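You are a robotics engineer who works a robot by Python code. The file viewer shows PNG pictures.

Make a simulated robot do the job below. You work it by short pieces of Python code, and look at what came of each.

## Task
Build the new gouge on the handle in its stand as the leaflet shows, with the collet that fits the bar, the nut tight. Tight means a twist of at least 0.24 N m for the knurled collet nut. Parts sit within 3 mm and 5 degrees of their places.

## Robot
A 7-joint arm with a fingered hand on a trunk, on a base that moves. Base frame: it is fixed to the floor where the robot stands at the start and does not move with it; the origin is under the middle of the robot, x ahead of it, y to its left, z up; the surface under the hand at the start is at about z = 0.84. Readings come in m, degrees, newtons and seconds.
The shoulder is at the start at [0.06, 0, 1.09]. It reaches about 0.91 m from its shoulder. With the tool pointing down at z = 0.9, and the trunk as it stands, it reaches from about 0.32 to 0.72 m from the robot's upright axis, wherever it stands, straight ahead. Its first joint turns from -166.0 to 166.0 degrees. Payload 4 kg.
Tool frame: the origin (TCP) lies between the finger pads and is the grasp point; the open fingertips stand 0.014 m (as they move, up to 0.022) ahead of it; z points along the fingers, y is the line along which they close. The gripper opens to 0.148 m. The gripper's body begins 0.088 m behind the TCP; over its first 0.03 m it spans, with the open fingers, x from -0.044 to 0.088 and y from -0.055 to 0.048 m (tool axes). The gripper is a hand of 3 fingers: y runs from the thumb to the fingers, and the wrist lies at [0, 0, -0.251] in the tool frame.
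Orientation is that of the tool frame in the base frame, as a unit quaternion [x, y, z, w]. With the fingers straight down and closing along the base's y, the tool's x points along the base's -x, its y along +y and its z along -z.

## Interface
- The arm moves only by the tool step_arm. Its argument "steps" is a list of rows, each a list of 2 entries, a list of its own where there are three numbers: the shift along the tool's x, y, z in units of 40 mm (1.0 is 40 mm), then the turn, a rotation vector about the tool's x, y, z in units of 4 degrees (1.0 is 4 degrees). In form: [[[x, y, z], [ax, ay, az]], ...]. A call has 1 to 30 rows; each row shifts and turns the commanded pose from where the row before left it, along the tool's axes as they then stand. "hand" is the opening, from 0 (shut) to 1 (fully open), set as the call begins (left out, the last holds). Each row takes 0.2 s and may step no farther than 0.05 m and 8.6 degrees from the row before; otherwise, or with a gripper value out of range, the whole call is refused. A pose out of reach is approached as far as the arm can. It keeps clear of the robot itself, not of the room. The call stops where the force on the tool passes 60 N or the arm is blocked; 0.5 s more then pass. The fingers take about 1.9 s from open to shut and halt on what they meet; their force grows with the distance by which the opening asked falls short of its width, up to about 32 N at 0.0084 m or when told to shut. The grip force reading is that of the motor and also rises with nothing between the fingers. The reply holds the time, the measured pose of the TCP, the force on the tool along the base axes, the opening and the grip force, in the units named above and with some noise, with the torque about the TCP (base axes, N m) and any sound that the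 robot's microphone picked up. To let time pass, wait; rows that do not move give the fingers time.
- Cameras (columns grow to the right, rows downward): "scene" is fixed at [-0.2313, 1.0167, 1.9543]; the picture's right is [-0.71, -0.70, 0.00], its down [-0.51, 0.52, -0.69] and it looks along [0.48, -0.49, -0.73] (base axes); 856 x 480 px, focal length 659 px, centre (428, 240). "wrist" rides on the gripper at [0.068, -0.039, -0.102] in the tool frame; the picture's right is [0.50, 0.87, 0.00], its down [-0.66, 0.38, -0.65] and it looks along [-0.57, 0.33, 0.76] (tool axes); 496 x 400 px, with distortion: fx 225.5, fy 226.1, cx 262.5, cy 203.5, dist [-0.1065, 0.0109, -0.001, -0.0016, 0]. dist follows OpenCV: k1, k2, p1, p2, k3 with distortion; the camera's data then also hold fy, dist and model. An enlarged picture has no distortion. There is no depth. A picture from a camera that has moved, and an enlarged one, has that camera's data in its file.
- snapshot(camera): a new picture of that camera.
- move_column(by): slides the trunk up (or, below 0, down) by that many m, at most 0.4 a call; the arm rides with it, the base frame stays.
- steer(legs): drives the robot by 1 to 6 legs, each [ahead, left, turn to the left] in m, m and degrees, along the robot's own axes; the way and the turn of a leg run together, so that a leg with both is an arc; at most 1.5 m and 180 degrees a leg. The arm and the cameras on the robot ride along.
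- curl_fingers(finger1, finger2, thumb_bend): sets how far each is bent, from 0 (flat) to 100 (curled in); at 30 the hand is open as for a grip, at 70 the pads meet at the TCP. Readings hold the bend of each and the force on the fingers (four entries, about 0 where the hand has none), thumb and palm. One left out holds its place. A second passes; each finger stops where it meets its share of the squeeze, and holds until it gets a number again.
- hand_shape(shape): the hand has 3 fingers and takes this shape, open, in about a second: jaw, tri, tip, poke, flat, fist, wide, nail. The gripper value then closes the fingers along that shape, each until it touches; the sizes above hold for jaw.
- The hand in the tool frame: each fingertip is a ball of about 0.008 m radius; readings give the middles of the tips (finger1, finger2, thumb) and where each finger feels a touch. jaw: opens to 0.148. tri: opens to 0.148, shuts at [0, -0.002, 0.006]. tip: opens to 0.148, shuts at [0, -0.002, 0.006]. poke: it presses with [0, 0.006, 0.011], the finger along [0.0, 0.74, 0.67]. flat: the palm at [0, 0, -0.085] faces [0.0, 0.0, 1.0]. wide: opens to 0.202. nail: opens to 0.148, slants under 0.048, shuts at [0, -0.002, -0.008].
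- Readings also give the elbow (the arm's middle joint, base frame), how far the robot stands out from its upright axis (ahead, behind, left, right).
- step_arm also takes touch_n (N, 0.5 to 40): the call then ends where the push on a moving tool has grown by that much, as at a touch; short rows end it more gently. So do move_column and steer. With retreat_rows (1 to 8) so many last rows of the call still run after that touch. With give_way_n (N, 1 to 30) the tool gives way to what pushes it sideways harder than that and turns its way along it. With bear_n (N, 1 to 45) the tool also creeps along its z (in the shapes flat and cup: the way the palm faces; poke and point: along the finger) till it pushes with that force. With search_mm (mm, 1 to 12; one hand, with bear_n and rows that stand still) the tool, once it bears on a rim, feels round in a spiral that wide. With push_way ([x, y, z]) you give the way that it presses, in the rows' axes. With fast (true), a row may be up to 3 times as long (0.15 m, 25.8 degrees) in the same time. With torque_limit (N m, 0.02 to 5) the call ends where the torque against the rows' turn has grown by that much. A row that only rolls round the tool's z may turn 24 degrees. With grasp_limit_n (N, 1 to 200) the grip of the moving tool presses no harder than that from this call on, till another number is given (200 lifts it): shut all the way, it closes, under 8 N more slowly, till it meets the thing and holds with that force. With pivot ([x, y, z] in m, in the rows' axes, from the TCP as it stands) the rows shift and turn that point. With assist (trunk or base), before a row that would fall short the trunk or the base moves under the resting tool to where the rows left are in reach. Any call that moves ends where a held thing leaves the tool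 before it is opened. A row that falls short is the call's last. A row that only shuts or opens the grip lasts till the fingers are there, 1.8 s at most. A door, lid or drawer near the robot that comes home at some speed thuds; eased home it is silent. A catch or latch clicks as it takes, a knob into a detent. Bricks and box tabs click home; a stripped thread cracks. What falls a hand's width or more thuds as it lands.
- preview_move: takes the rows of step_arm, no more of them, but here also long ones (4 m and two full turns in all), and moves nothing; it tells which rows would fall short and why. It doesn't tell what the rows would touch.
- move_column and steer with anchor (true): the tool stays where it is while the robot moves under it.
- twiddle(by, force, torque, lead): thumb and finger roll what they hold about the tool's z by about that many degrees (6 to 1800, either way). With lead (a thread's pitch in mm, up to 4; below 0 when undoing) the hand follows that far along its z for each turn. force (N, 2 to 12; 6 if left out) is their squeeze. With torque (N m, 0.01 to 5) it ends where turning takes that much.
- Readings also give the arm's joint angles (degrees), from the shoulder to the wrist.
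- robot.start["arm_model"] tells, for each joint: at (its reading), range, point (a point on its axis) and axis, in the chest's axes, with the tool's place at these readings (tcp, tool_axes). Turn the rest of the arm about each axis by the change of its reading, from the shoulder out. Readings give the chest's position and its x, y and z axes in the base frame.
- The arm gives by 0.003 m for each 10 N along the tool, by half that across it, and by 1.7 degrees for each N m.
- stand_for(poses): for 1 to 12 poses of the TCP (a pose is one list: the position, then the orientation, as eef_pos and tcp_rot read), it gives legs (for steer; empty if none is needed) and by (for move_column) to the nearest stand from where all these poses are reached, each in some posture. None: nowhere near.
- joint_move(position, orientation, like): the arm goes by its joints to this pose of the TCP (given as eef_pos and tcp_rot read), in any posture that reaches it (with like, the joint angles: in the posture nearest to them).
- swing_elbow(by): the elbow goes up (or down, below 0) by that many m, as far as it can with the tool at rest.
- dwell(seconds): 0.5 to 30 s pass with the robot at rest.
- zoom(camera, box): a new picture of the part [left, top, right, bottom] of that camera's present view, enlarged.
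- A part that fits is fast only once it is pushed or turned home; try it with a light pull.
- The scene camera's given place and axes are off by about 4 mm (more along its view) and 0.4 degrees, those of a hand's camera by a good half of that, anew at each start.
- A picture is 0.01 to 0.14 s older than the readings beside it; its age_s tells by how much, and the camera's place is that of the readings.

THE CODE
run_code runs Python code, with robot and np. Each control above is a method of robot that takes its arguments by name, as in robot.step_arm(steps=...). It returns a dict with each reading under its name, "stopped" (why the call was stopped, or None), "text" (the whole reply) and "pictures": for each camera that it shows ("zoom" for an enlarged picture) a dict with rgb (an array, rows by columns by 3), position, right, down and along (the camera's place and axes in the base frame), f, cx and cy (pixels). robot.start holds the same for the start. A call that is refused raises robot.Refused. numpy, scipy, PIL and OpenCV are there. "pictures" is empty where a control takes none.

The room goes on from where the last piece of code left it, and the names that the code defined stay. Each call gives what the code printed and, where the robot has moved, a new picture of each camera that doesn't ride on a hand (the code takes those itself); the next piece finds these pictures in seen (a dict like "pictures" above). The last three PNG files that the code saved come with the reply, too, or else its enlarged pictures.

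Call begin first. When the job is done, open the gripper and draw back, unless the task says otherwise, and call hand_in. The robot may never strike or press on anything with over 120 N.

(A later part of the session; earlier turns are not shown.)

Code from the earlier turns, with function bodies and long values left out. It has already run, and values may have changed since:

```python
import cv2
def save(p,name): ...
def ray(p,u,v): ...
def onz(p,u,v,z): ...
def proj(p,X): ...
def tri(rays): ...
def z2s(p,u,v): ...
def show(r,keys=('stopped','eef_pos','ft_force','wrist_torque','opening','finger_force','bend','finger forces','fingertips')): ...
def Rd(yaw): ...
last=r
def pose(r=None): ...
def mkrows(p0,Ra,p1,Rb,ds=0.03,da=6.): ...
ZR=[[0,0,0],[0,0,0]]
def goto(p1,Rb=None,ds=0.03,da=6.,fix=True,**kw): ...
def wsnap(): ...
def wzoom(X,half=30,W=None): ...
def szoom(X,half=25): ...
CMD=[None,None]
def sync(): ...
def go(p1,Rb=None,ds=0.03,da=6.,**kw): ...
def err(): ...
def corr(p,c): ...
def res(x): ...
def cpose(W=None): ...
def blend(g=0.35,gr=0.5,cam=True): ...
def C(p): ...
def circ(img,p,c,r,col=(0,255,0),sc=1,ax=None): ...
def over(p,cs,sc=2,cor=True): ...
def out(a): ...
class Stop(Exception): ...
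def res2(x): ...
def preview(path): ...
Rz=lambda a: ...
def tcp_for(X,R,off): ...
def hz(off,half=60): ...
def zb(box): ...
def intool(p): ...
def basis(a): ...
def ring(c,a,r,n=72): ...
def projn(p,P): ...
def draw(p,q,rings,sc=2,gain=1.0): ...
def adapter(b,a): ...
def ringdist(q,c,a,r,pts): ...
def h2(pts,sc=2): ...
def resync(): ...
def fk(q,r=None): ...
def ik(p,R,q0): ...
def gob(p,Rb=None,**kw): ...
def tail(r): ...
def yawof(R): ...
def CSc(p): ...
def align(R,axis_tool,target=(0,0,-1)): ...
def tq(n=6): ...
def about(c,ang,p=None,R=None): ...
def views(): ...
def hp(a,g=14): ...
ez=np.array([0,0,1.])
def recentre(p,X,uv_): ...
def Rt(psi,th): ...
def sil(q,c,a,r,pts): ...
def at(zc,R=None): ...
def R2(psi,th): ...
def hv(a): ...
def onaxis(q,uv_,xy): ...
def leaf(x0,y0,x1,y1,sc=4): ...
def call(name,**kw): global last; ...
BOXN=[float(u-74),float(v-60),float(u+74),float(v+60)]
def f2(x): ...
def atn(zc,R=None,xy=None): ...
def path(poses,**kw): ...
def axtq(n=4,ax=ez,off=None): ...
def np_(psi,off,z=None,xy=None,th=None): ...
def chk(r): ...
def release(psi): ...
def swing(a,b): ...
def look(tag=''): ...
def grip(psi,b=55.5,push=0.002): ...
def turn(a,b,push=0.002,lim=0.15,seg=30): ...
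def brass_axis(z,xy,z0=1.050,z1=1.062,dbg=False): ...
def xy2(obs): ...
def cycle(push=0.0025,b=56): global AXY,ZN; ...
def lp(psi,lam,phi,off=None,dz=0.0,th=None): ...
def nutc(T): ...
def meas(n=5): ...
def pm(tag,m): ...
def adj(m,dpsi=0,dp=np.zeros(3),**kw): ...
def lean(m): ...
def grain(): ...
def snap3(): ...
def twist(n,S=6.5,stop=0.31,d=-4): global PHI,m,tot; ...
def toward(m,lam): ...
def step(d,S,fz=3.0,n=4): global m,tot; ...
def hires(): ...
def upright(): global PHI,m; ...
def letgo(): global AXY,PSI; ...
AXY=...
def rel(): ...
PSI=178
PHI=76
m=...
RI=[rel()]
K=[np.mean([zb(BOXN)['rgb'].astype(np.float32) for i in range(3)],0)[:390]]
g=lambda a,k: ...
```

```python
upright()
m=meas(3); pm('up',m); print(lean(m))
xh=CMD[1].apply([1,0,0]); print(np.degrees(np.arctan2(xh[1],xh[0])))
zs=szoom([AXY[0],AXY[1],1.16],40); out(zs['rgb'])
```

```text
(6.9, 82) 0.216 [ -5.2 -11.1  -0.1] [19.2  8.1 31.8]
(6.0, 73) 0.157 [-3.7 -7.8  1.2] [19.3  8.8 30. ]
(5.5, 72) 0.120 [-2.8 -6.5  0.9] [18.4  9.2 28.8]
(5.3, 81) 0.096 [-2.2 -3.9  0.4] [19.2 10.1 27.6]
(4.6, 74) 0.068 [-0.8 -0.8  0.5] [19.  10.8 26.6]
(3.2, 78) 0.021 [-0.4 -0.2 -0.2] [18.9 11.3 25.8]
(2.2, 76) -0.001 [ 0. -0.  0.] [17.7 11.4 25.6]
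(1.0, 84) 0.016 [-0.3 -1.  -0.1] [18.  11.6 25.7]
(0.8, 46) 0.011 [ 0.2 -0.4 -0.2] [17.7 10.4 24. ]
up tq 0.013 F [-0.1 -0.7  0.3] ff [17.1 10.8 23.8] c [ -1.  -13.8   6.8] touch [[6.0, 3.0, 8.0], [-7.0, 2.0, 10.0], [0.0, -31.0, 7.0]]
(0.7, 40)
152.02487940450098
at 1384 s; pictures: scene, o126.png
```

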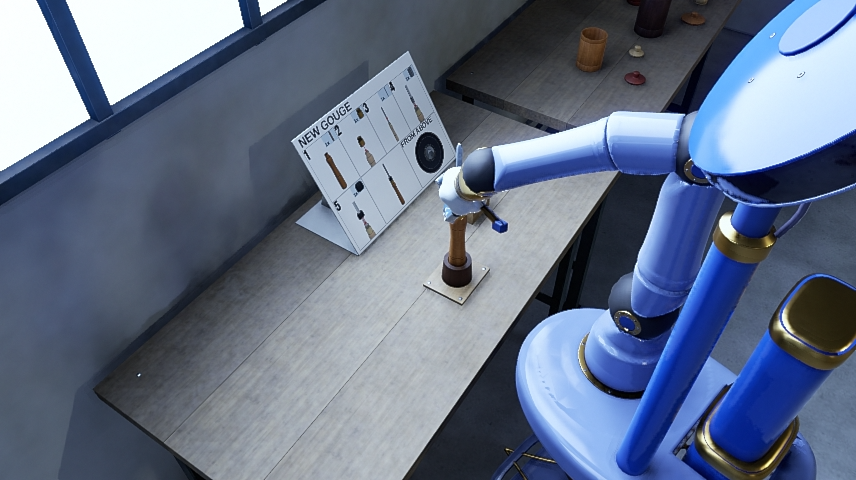

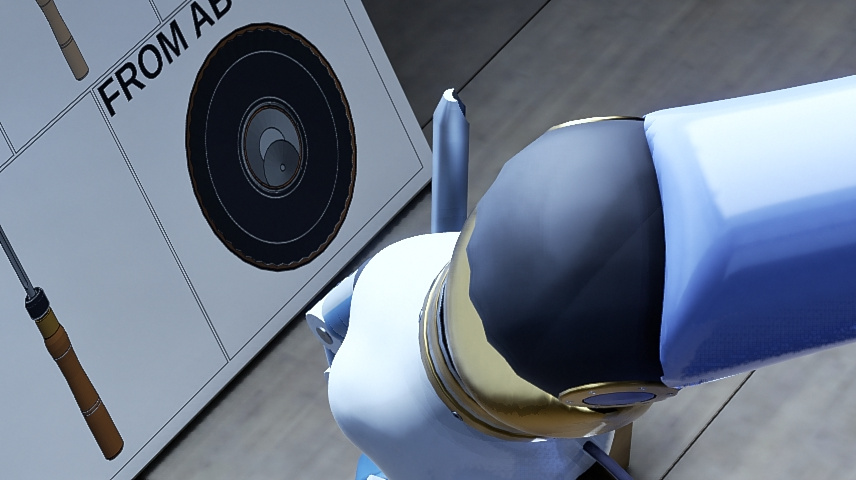

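```python
PHI=0
for i in range(5):
    Xn=CMD[0]+CMD[1].apply(m['c'])
    dp=toward(m,0)*0.6+ez*np.clip((m['F'][2]-1.0)*0.0002,-0.0004,0.0004)
    r=adj(m,-10,dp,torque_limit=0.15); m=meas(3); pm((i,lean(m)),m)
    if r['stopped']: break
xh=CMD[1].apply([1,0,0]); print(np.degrees(np.arctan2(xh[1],xh[0]))); show(last,('elbow','joints'))
zs=szoom([AXY[0],AXY[1],1.16],40); out(zs['rgb'])
```

```text
(0, (0.3, 46)) tq 0.009 F [ 0.1  0.1 -0.4] ff [16.5 11.3 23.4] c [ -0.9 -13.7   6.7] touch [[5.0, 3.0, 8.0], [-8.0, 2.0, 11.0], [0.0, -31.0, 7.0]]
(1, (0.2, 11)) tq 0.013 F [ 0.   0.1 -0.3] ff [16.2 11.2 23.5] c [ -1.2 -13.6   7. ] touch [[6.0, 3.0, 8.0], [-8.0, 2.0, 11.0], [-0.0, -31.0, 7.0]]
(2, (0.1, 15)) tq 0.003 F [ 0.3 -0.1 -0.2] ff [16.3 12.  23.4] c [ -1.2 -13.5   7. ] touch [[6.0, 3.0, 8.0], [-8.0, 2.0, 11.0], [0.0, -31.0, 7.0]]
(3, (0.1, -130)) tq 0.006 F [-0.2 -0.3 -0.2] ff [16.4 11.4 23.5] c [ -1.3 -13.9   7. ] touch [[6.0, 3.0, 8.0], [-8.0, 2.0, 10.0], [0.0, -31.0, 7.0]]
(4, (0.2, -52)) tq 0.012 F [0.5 0.2 3.3] ff [15.8 13.  23.4] c [ -1.8 -13.4   7.4] touch [[6.0, 3.0, 8.0], [-8.0, 3.0, 10.0], [-0.0, -31.0, 7.0]]
102.0070871231609
elbow: [0.1154, 0.3233, 1.4071] | joints: None
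at 1396 s; pictures: scene, o127.png
```

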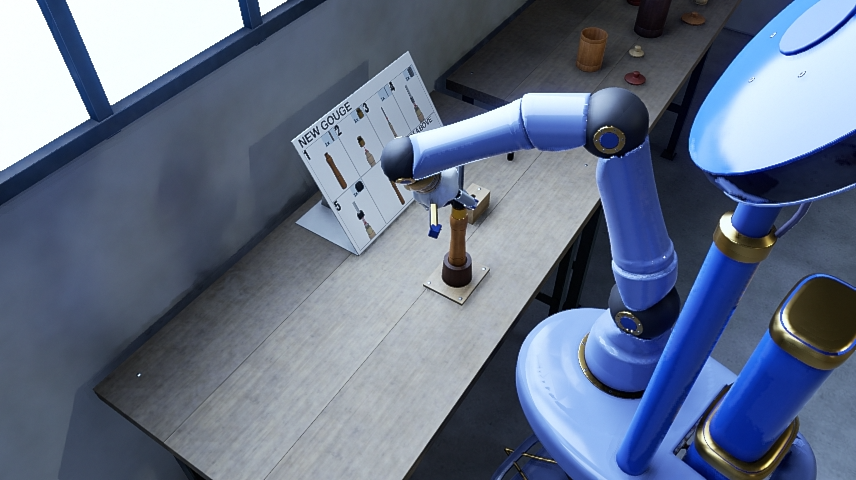

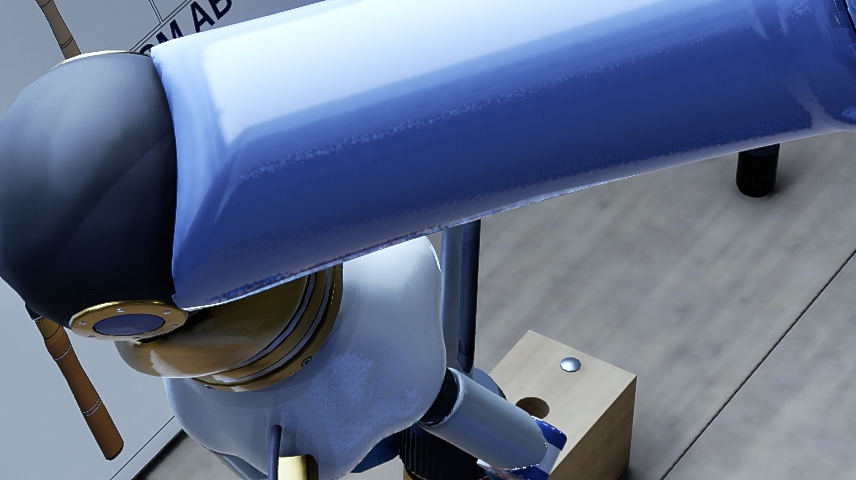

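```python
adj(m,0,ez*0.0003); m=meas(2); pm('pre',m)
letgo()
img,z,zs=look(); out(img)
```

```text
pre tq -0.006 F [ 0.2 -0.4  1.6] ff [16.2 13.7 23.4] c [ -0.7 -13.8   6.5] touch [[6.0, 3.0, 9.0], [-9.0, 1.0, 10.0], [-0.0, -31.0, 7.0]]
finger forces: [0.0, 0.1, 0.0, 0.1, 0.0, 0.0] | bend: [67.0, 69.0, 44.0] | mean force: [-0.14, -0.13, 0.1]
102.13340850578003 [0.3845 0.3182 1.0789]
at 1404 s; pictures: scene, o128.png
```

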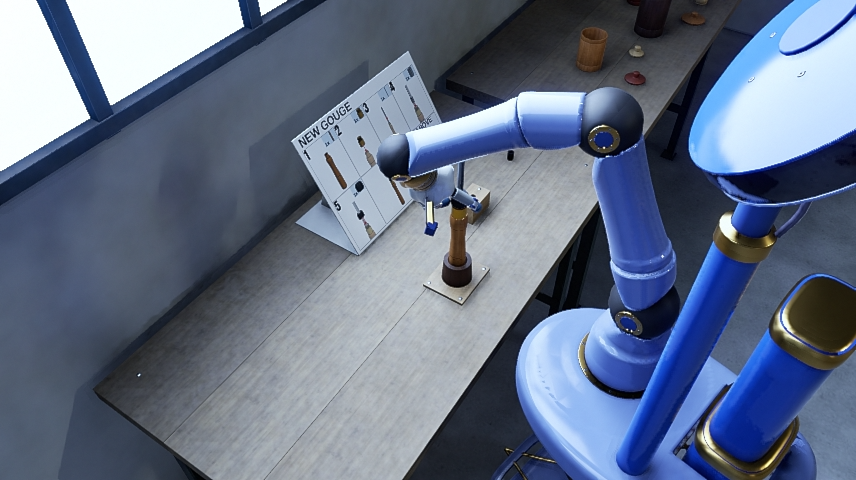

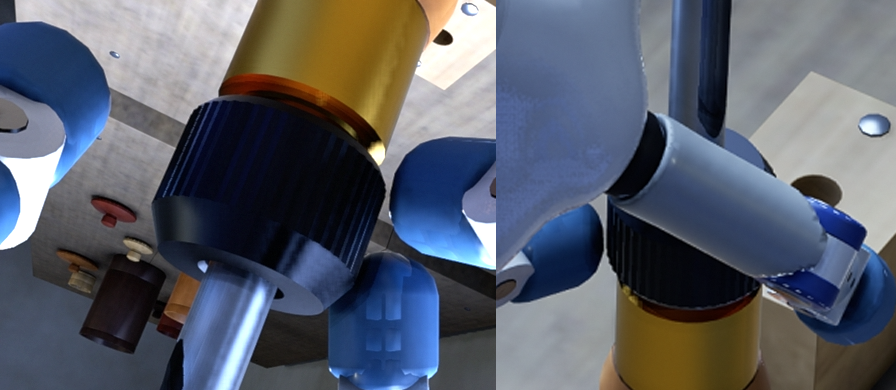

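```python
call('curl_fingers',finger1=62,finger2=62,thumb_bend=40); r=call('dwell',seconds=0.5); show(r,('bend','finger forces','touch','mean force'))
gob(CMD[0]+hv(PSI)*0.03,ds=0.003,touch_n=2); show(last,('finger forces','touch'))
gob(CMD[0]+hv(PSI)*0.05,ds=0.005,touch_n=2); show(last,('finger forces','touch','elbow'))
W=wsnap(); out(W['rgb'])
zs=szoom([AXY[0],AXY[1],1.04],85); out(zs['rgb'])
```

```text
bend: [62.0, 62.0, 42.0] | finger forces: [0.0, 0.0, 0.0, 0.0, 0.1, 0.0] | touch: None | mean force: [0.36, 0.01, -0.09]
finger forces: [0.1, 0.0, 0.1, 0.1, 0.0, 0.1] | touch: None
finger forces: [0.0, 0.0, 0.0, 0.1, 0.1, 0.0] | touch: None | elbow: [0.1365, 0.3516, 1.3922]
at 1411 s; pictures: scene, o129.png, o130.png
```

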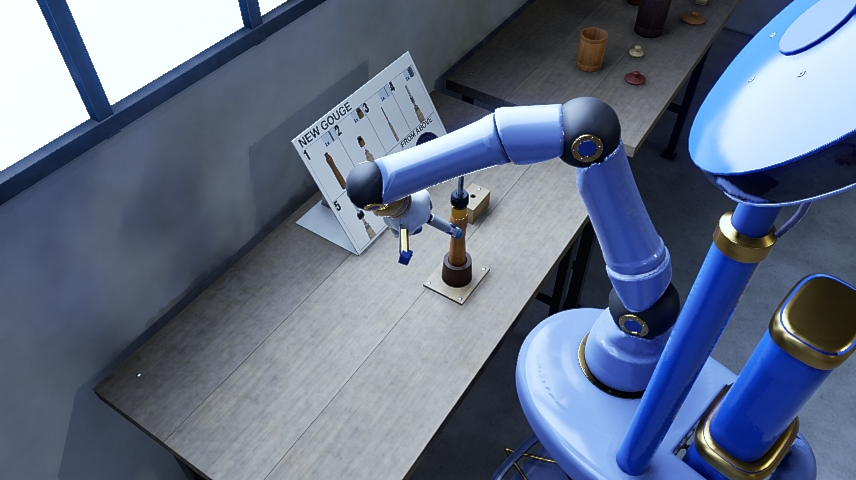

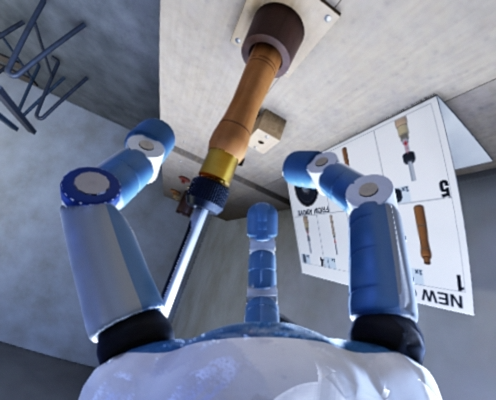

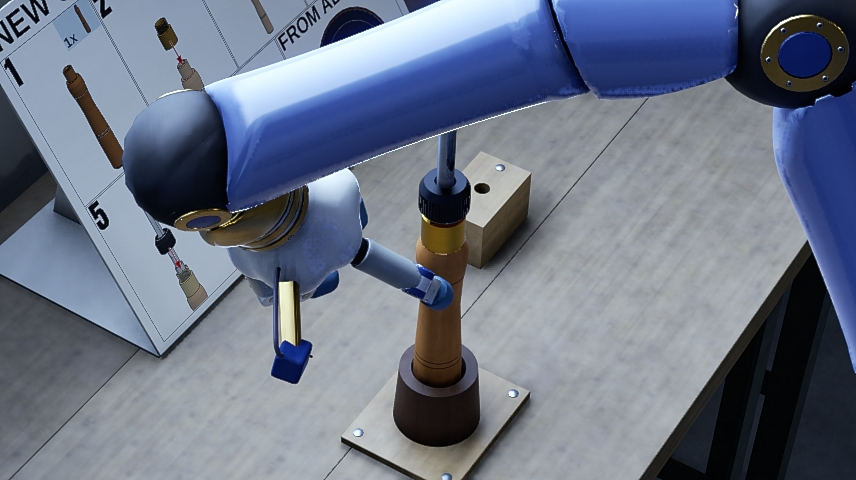

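```python
gob(CMD[0]+hv(PSI)*0.05+ez*0.02,ds=0.005,touch_n=3)
call('hand_shape',shape='jaw'); r=call('step_arm',steps=[ZR]*3,hand=1.0); show(r,('eef_pos','finger forces','opening'))
W1=wsnap()
z1=wzoom([AXY[0],AXY[1],1.04],150,W1); out(z1['rgb'])
z2=wzoom([AXY[0],AXY[1],1.075],40,W1); out(z2['rgb'])
zs=szoom([AXY[0],AXY[1],1.04],85); out(zs['rgb'])
```

```text
eef_pos: [0.3839, 0.4581, 1.1036] | finger forces: [0.1, 0.0, 0.0, 0.0, 0.0, 0.0] | opening: 0.1479
at 1415 s; pictures: scene, o131.png, o132.png, o133.png
```

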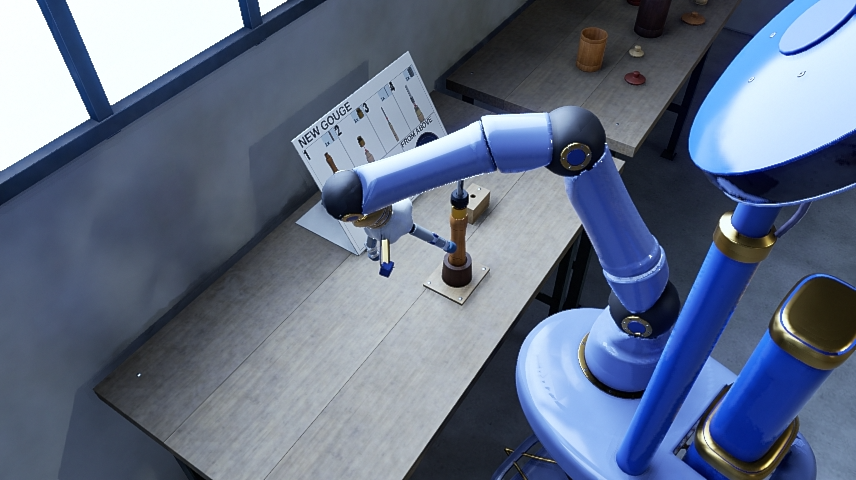

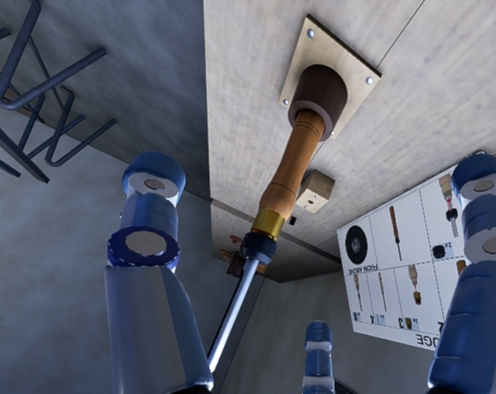

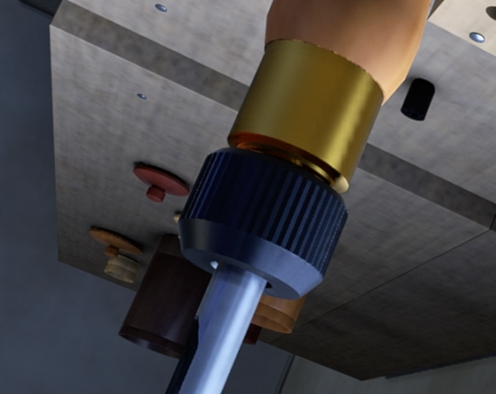

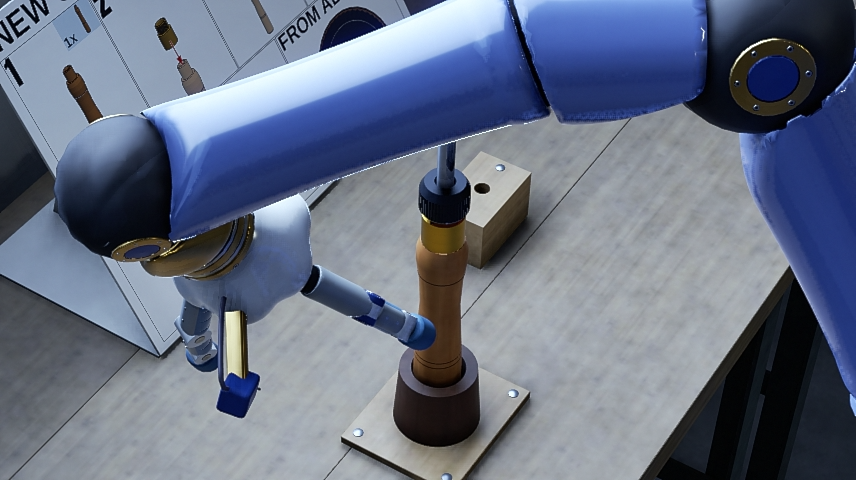

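```python
A=np.array([AXY[0],AXY[1],0.]); 
rings=[(A+ez*1.064,ez,0.0148),(A+ez*(1.064+0.0283),ez,0.0115),(A+ez*1.070,ez,0.0172),(A+ez*1.086,ez,0.0172)]
out(draw(z2,z2,rings,sc=2,gain=1.4))
def line(p,img,sc):
    for zz in np.arange(0.90,1.215,0.01):
        u,v=(proj(p,A+ez*zz)+0.5)*sc-0.5; cv2.circle(img,(int(round(u)),int(round(v))),1,(0,255,0),-1)
    return img
out(line(z1,cv2.resize(z1['rgb'],None,fx=2,fy=2,interpolation=cv2.INTER_CUBIC),2))
out(line(zs,cv2.resize(zs['rgb'],None,fx=2,fy=2,interpolation=cv2.INTER_CUBIC),2))
```

```text
at 1415 s; pictures: o134.png, o135.png, o136.png
```

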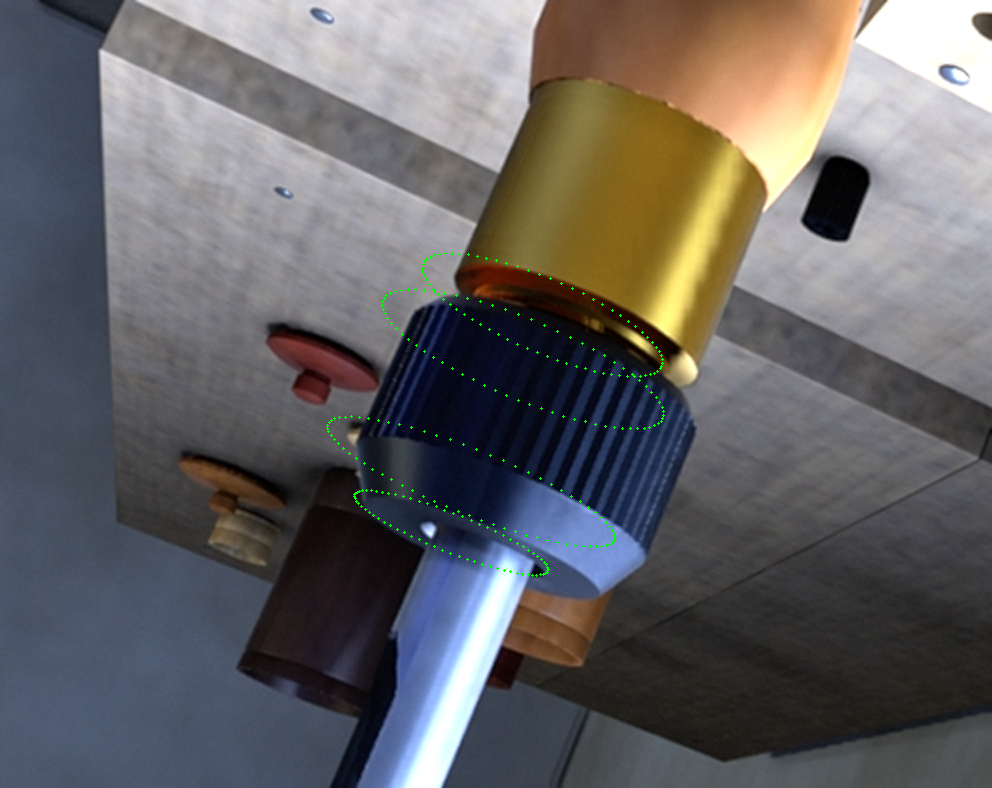

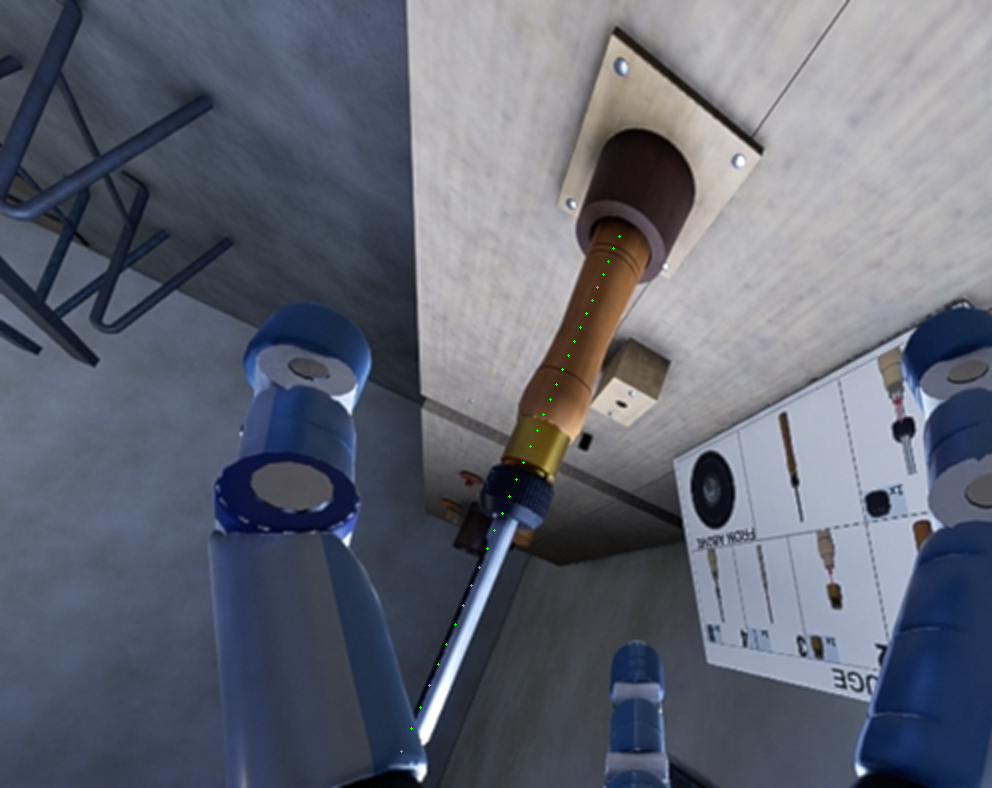

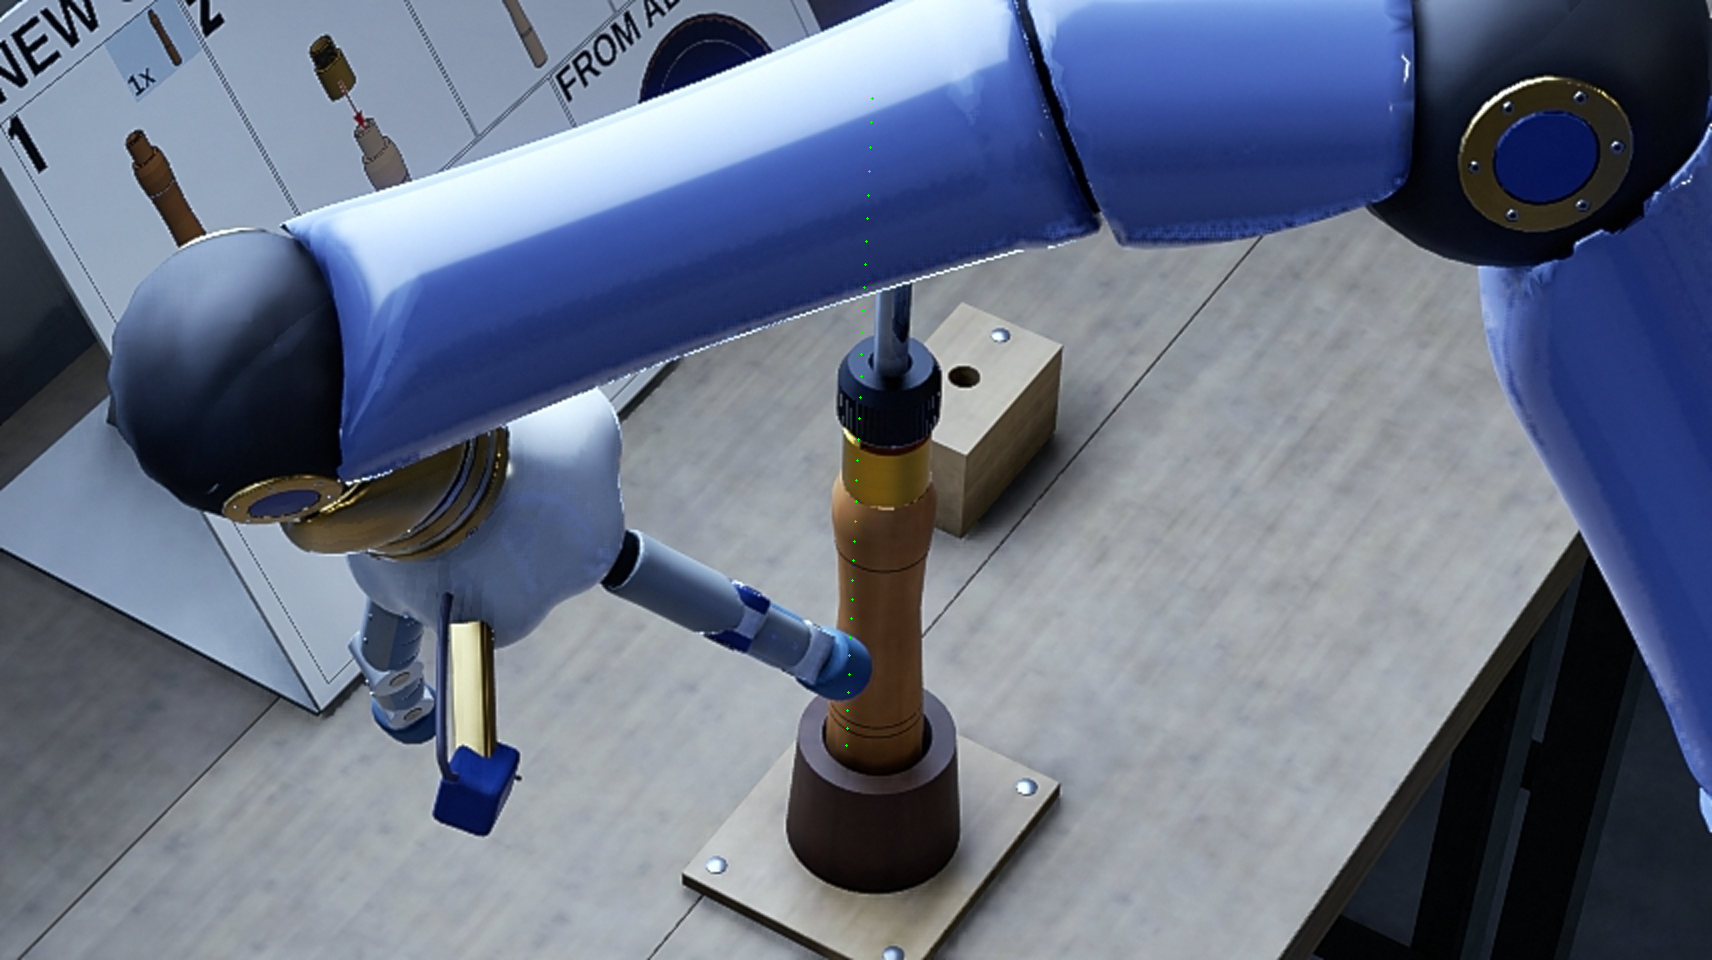

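```python
p1=np.array([0.30,0.53,1.13]); R1=Rt(125,38)
chk(path([(CMD[0]+np.array([-0.01,0.04,0.01]),CMD[1]),(p1,R1)],touch_n=5))
r=call('dwell',seconds=2.0); show(r,('eef_pos','elbow','mean force','opening'))
s=robot.snapshot(camera='scene')['pictures']['scene']
out(np.vstack([robot.start['pictures']['scene']['rgb'],s['rgb']]))
zs=szoom([AXY[0],AXY[1],1.04],85); out(zs['rgb'])
W=wsnap(); out(cv2.resize(W['rgb'],None,fx=2,fy=2,interpolation=cv2.INTER_CUBIC))
for k in ('sounds','SOUNDS','snd'):
    if k in globals(): print(k,globals()[k])
```

```text
eef_pos: [0.2997, 0.5294, 1.1273] | elbow: [0.0814, 0.3696, 1.409] | mean force: [0.02, 0.1, -0.11] | opening: 0.1479
at 1423 s; pictures: scene, o137.png, o138.png, o139.png
```

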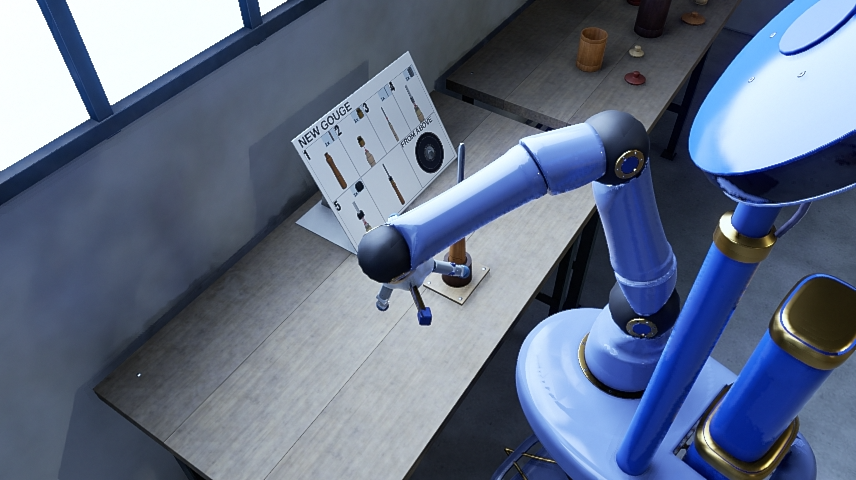

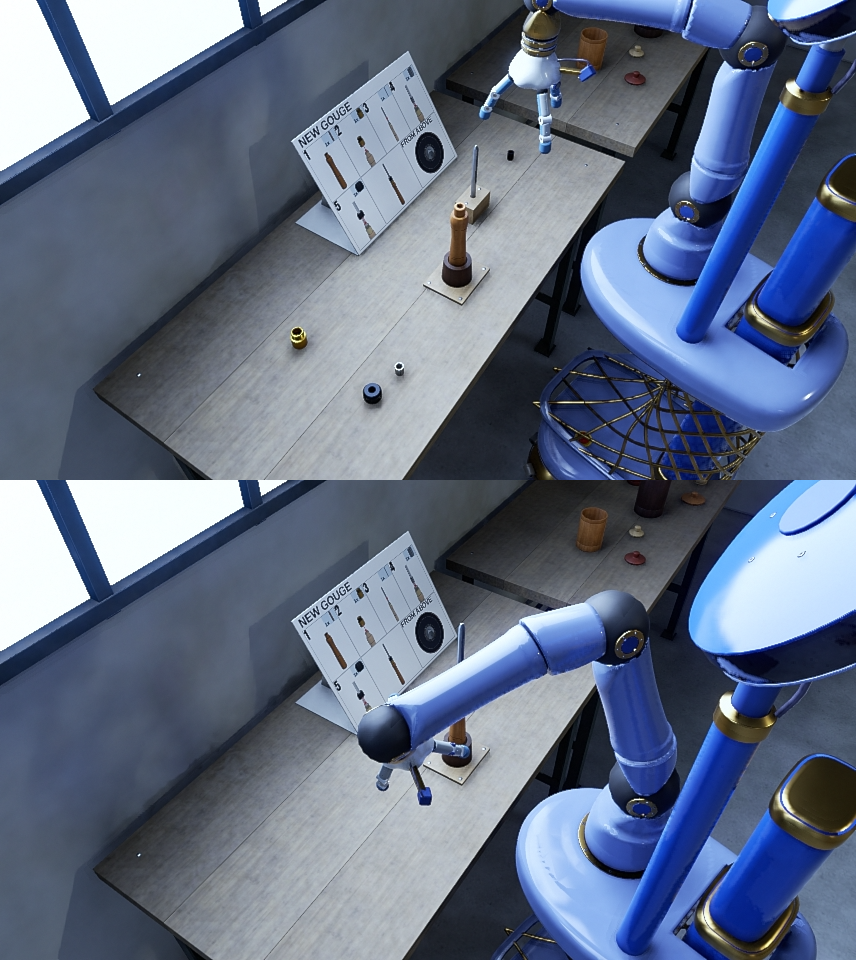

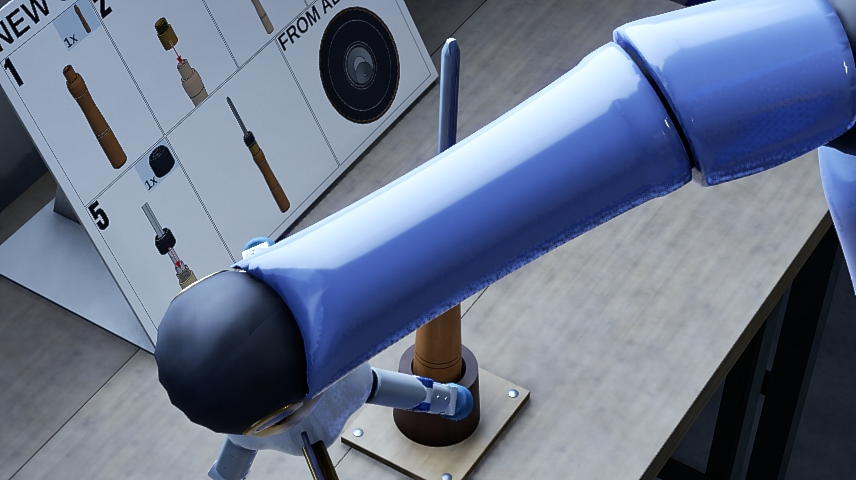

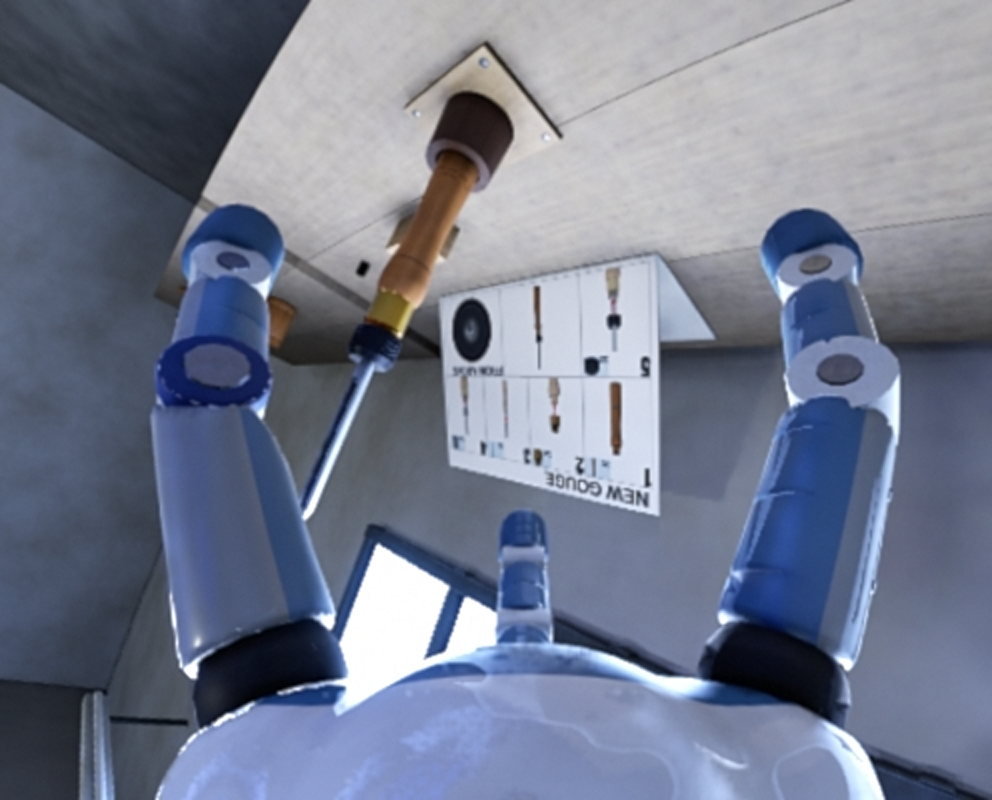

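Request:
hand_in()

```text
Handed in.
```

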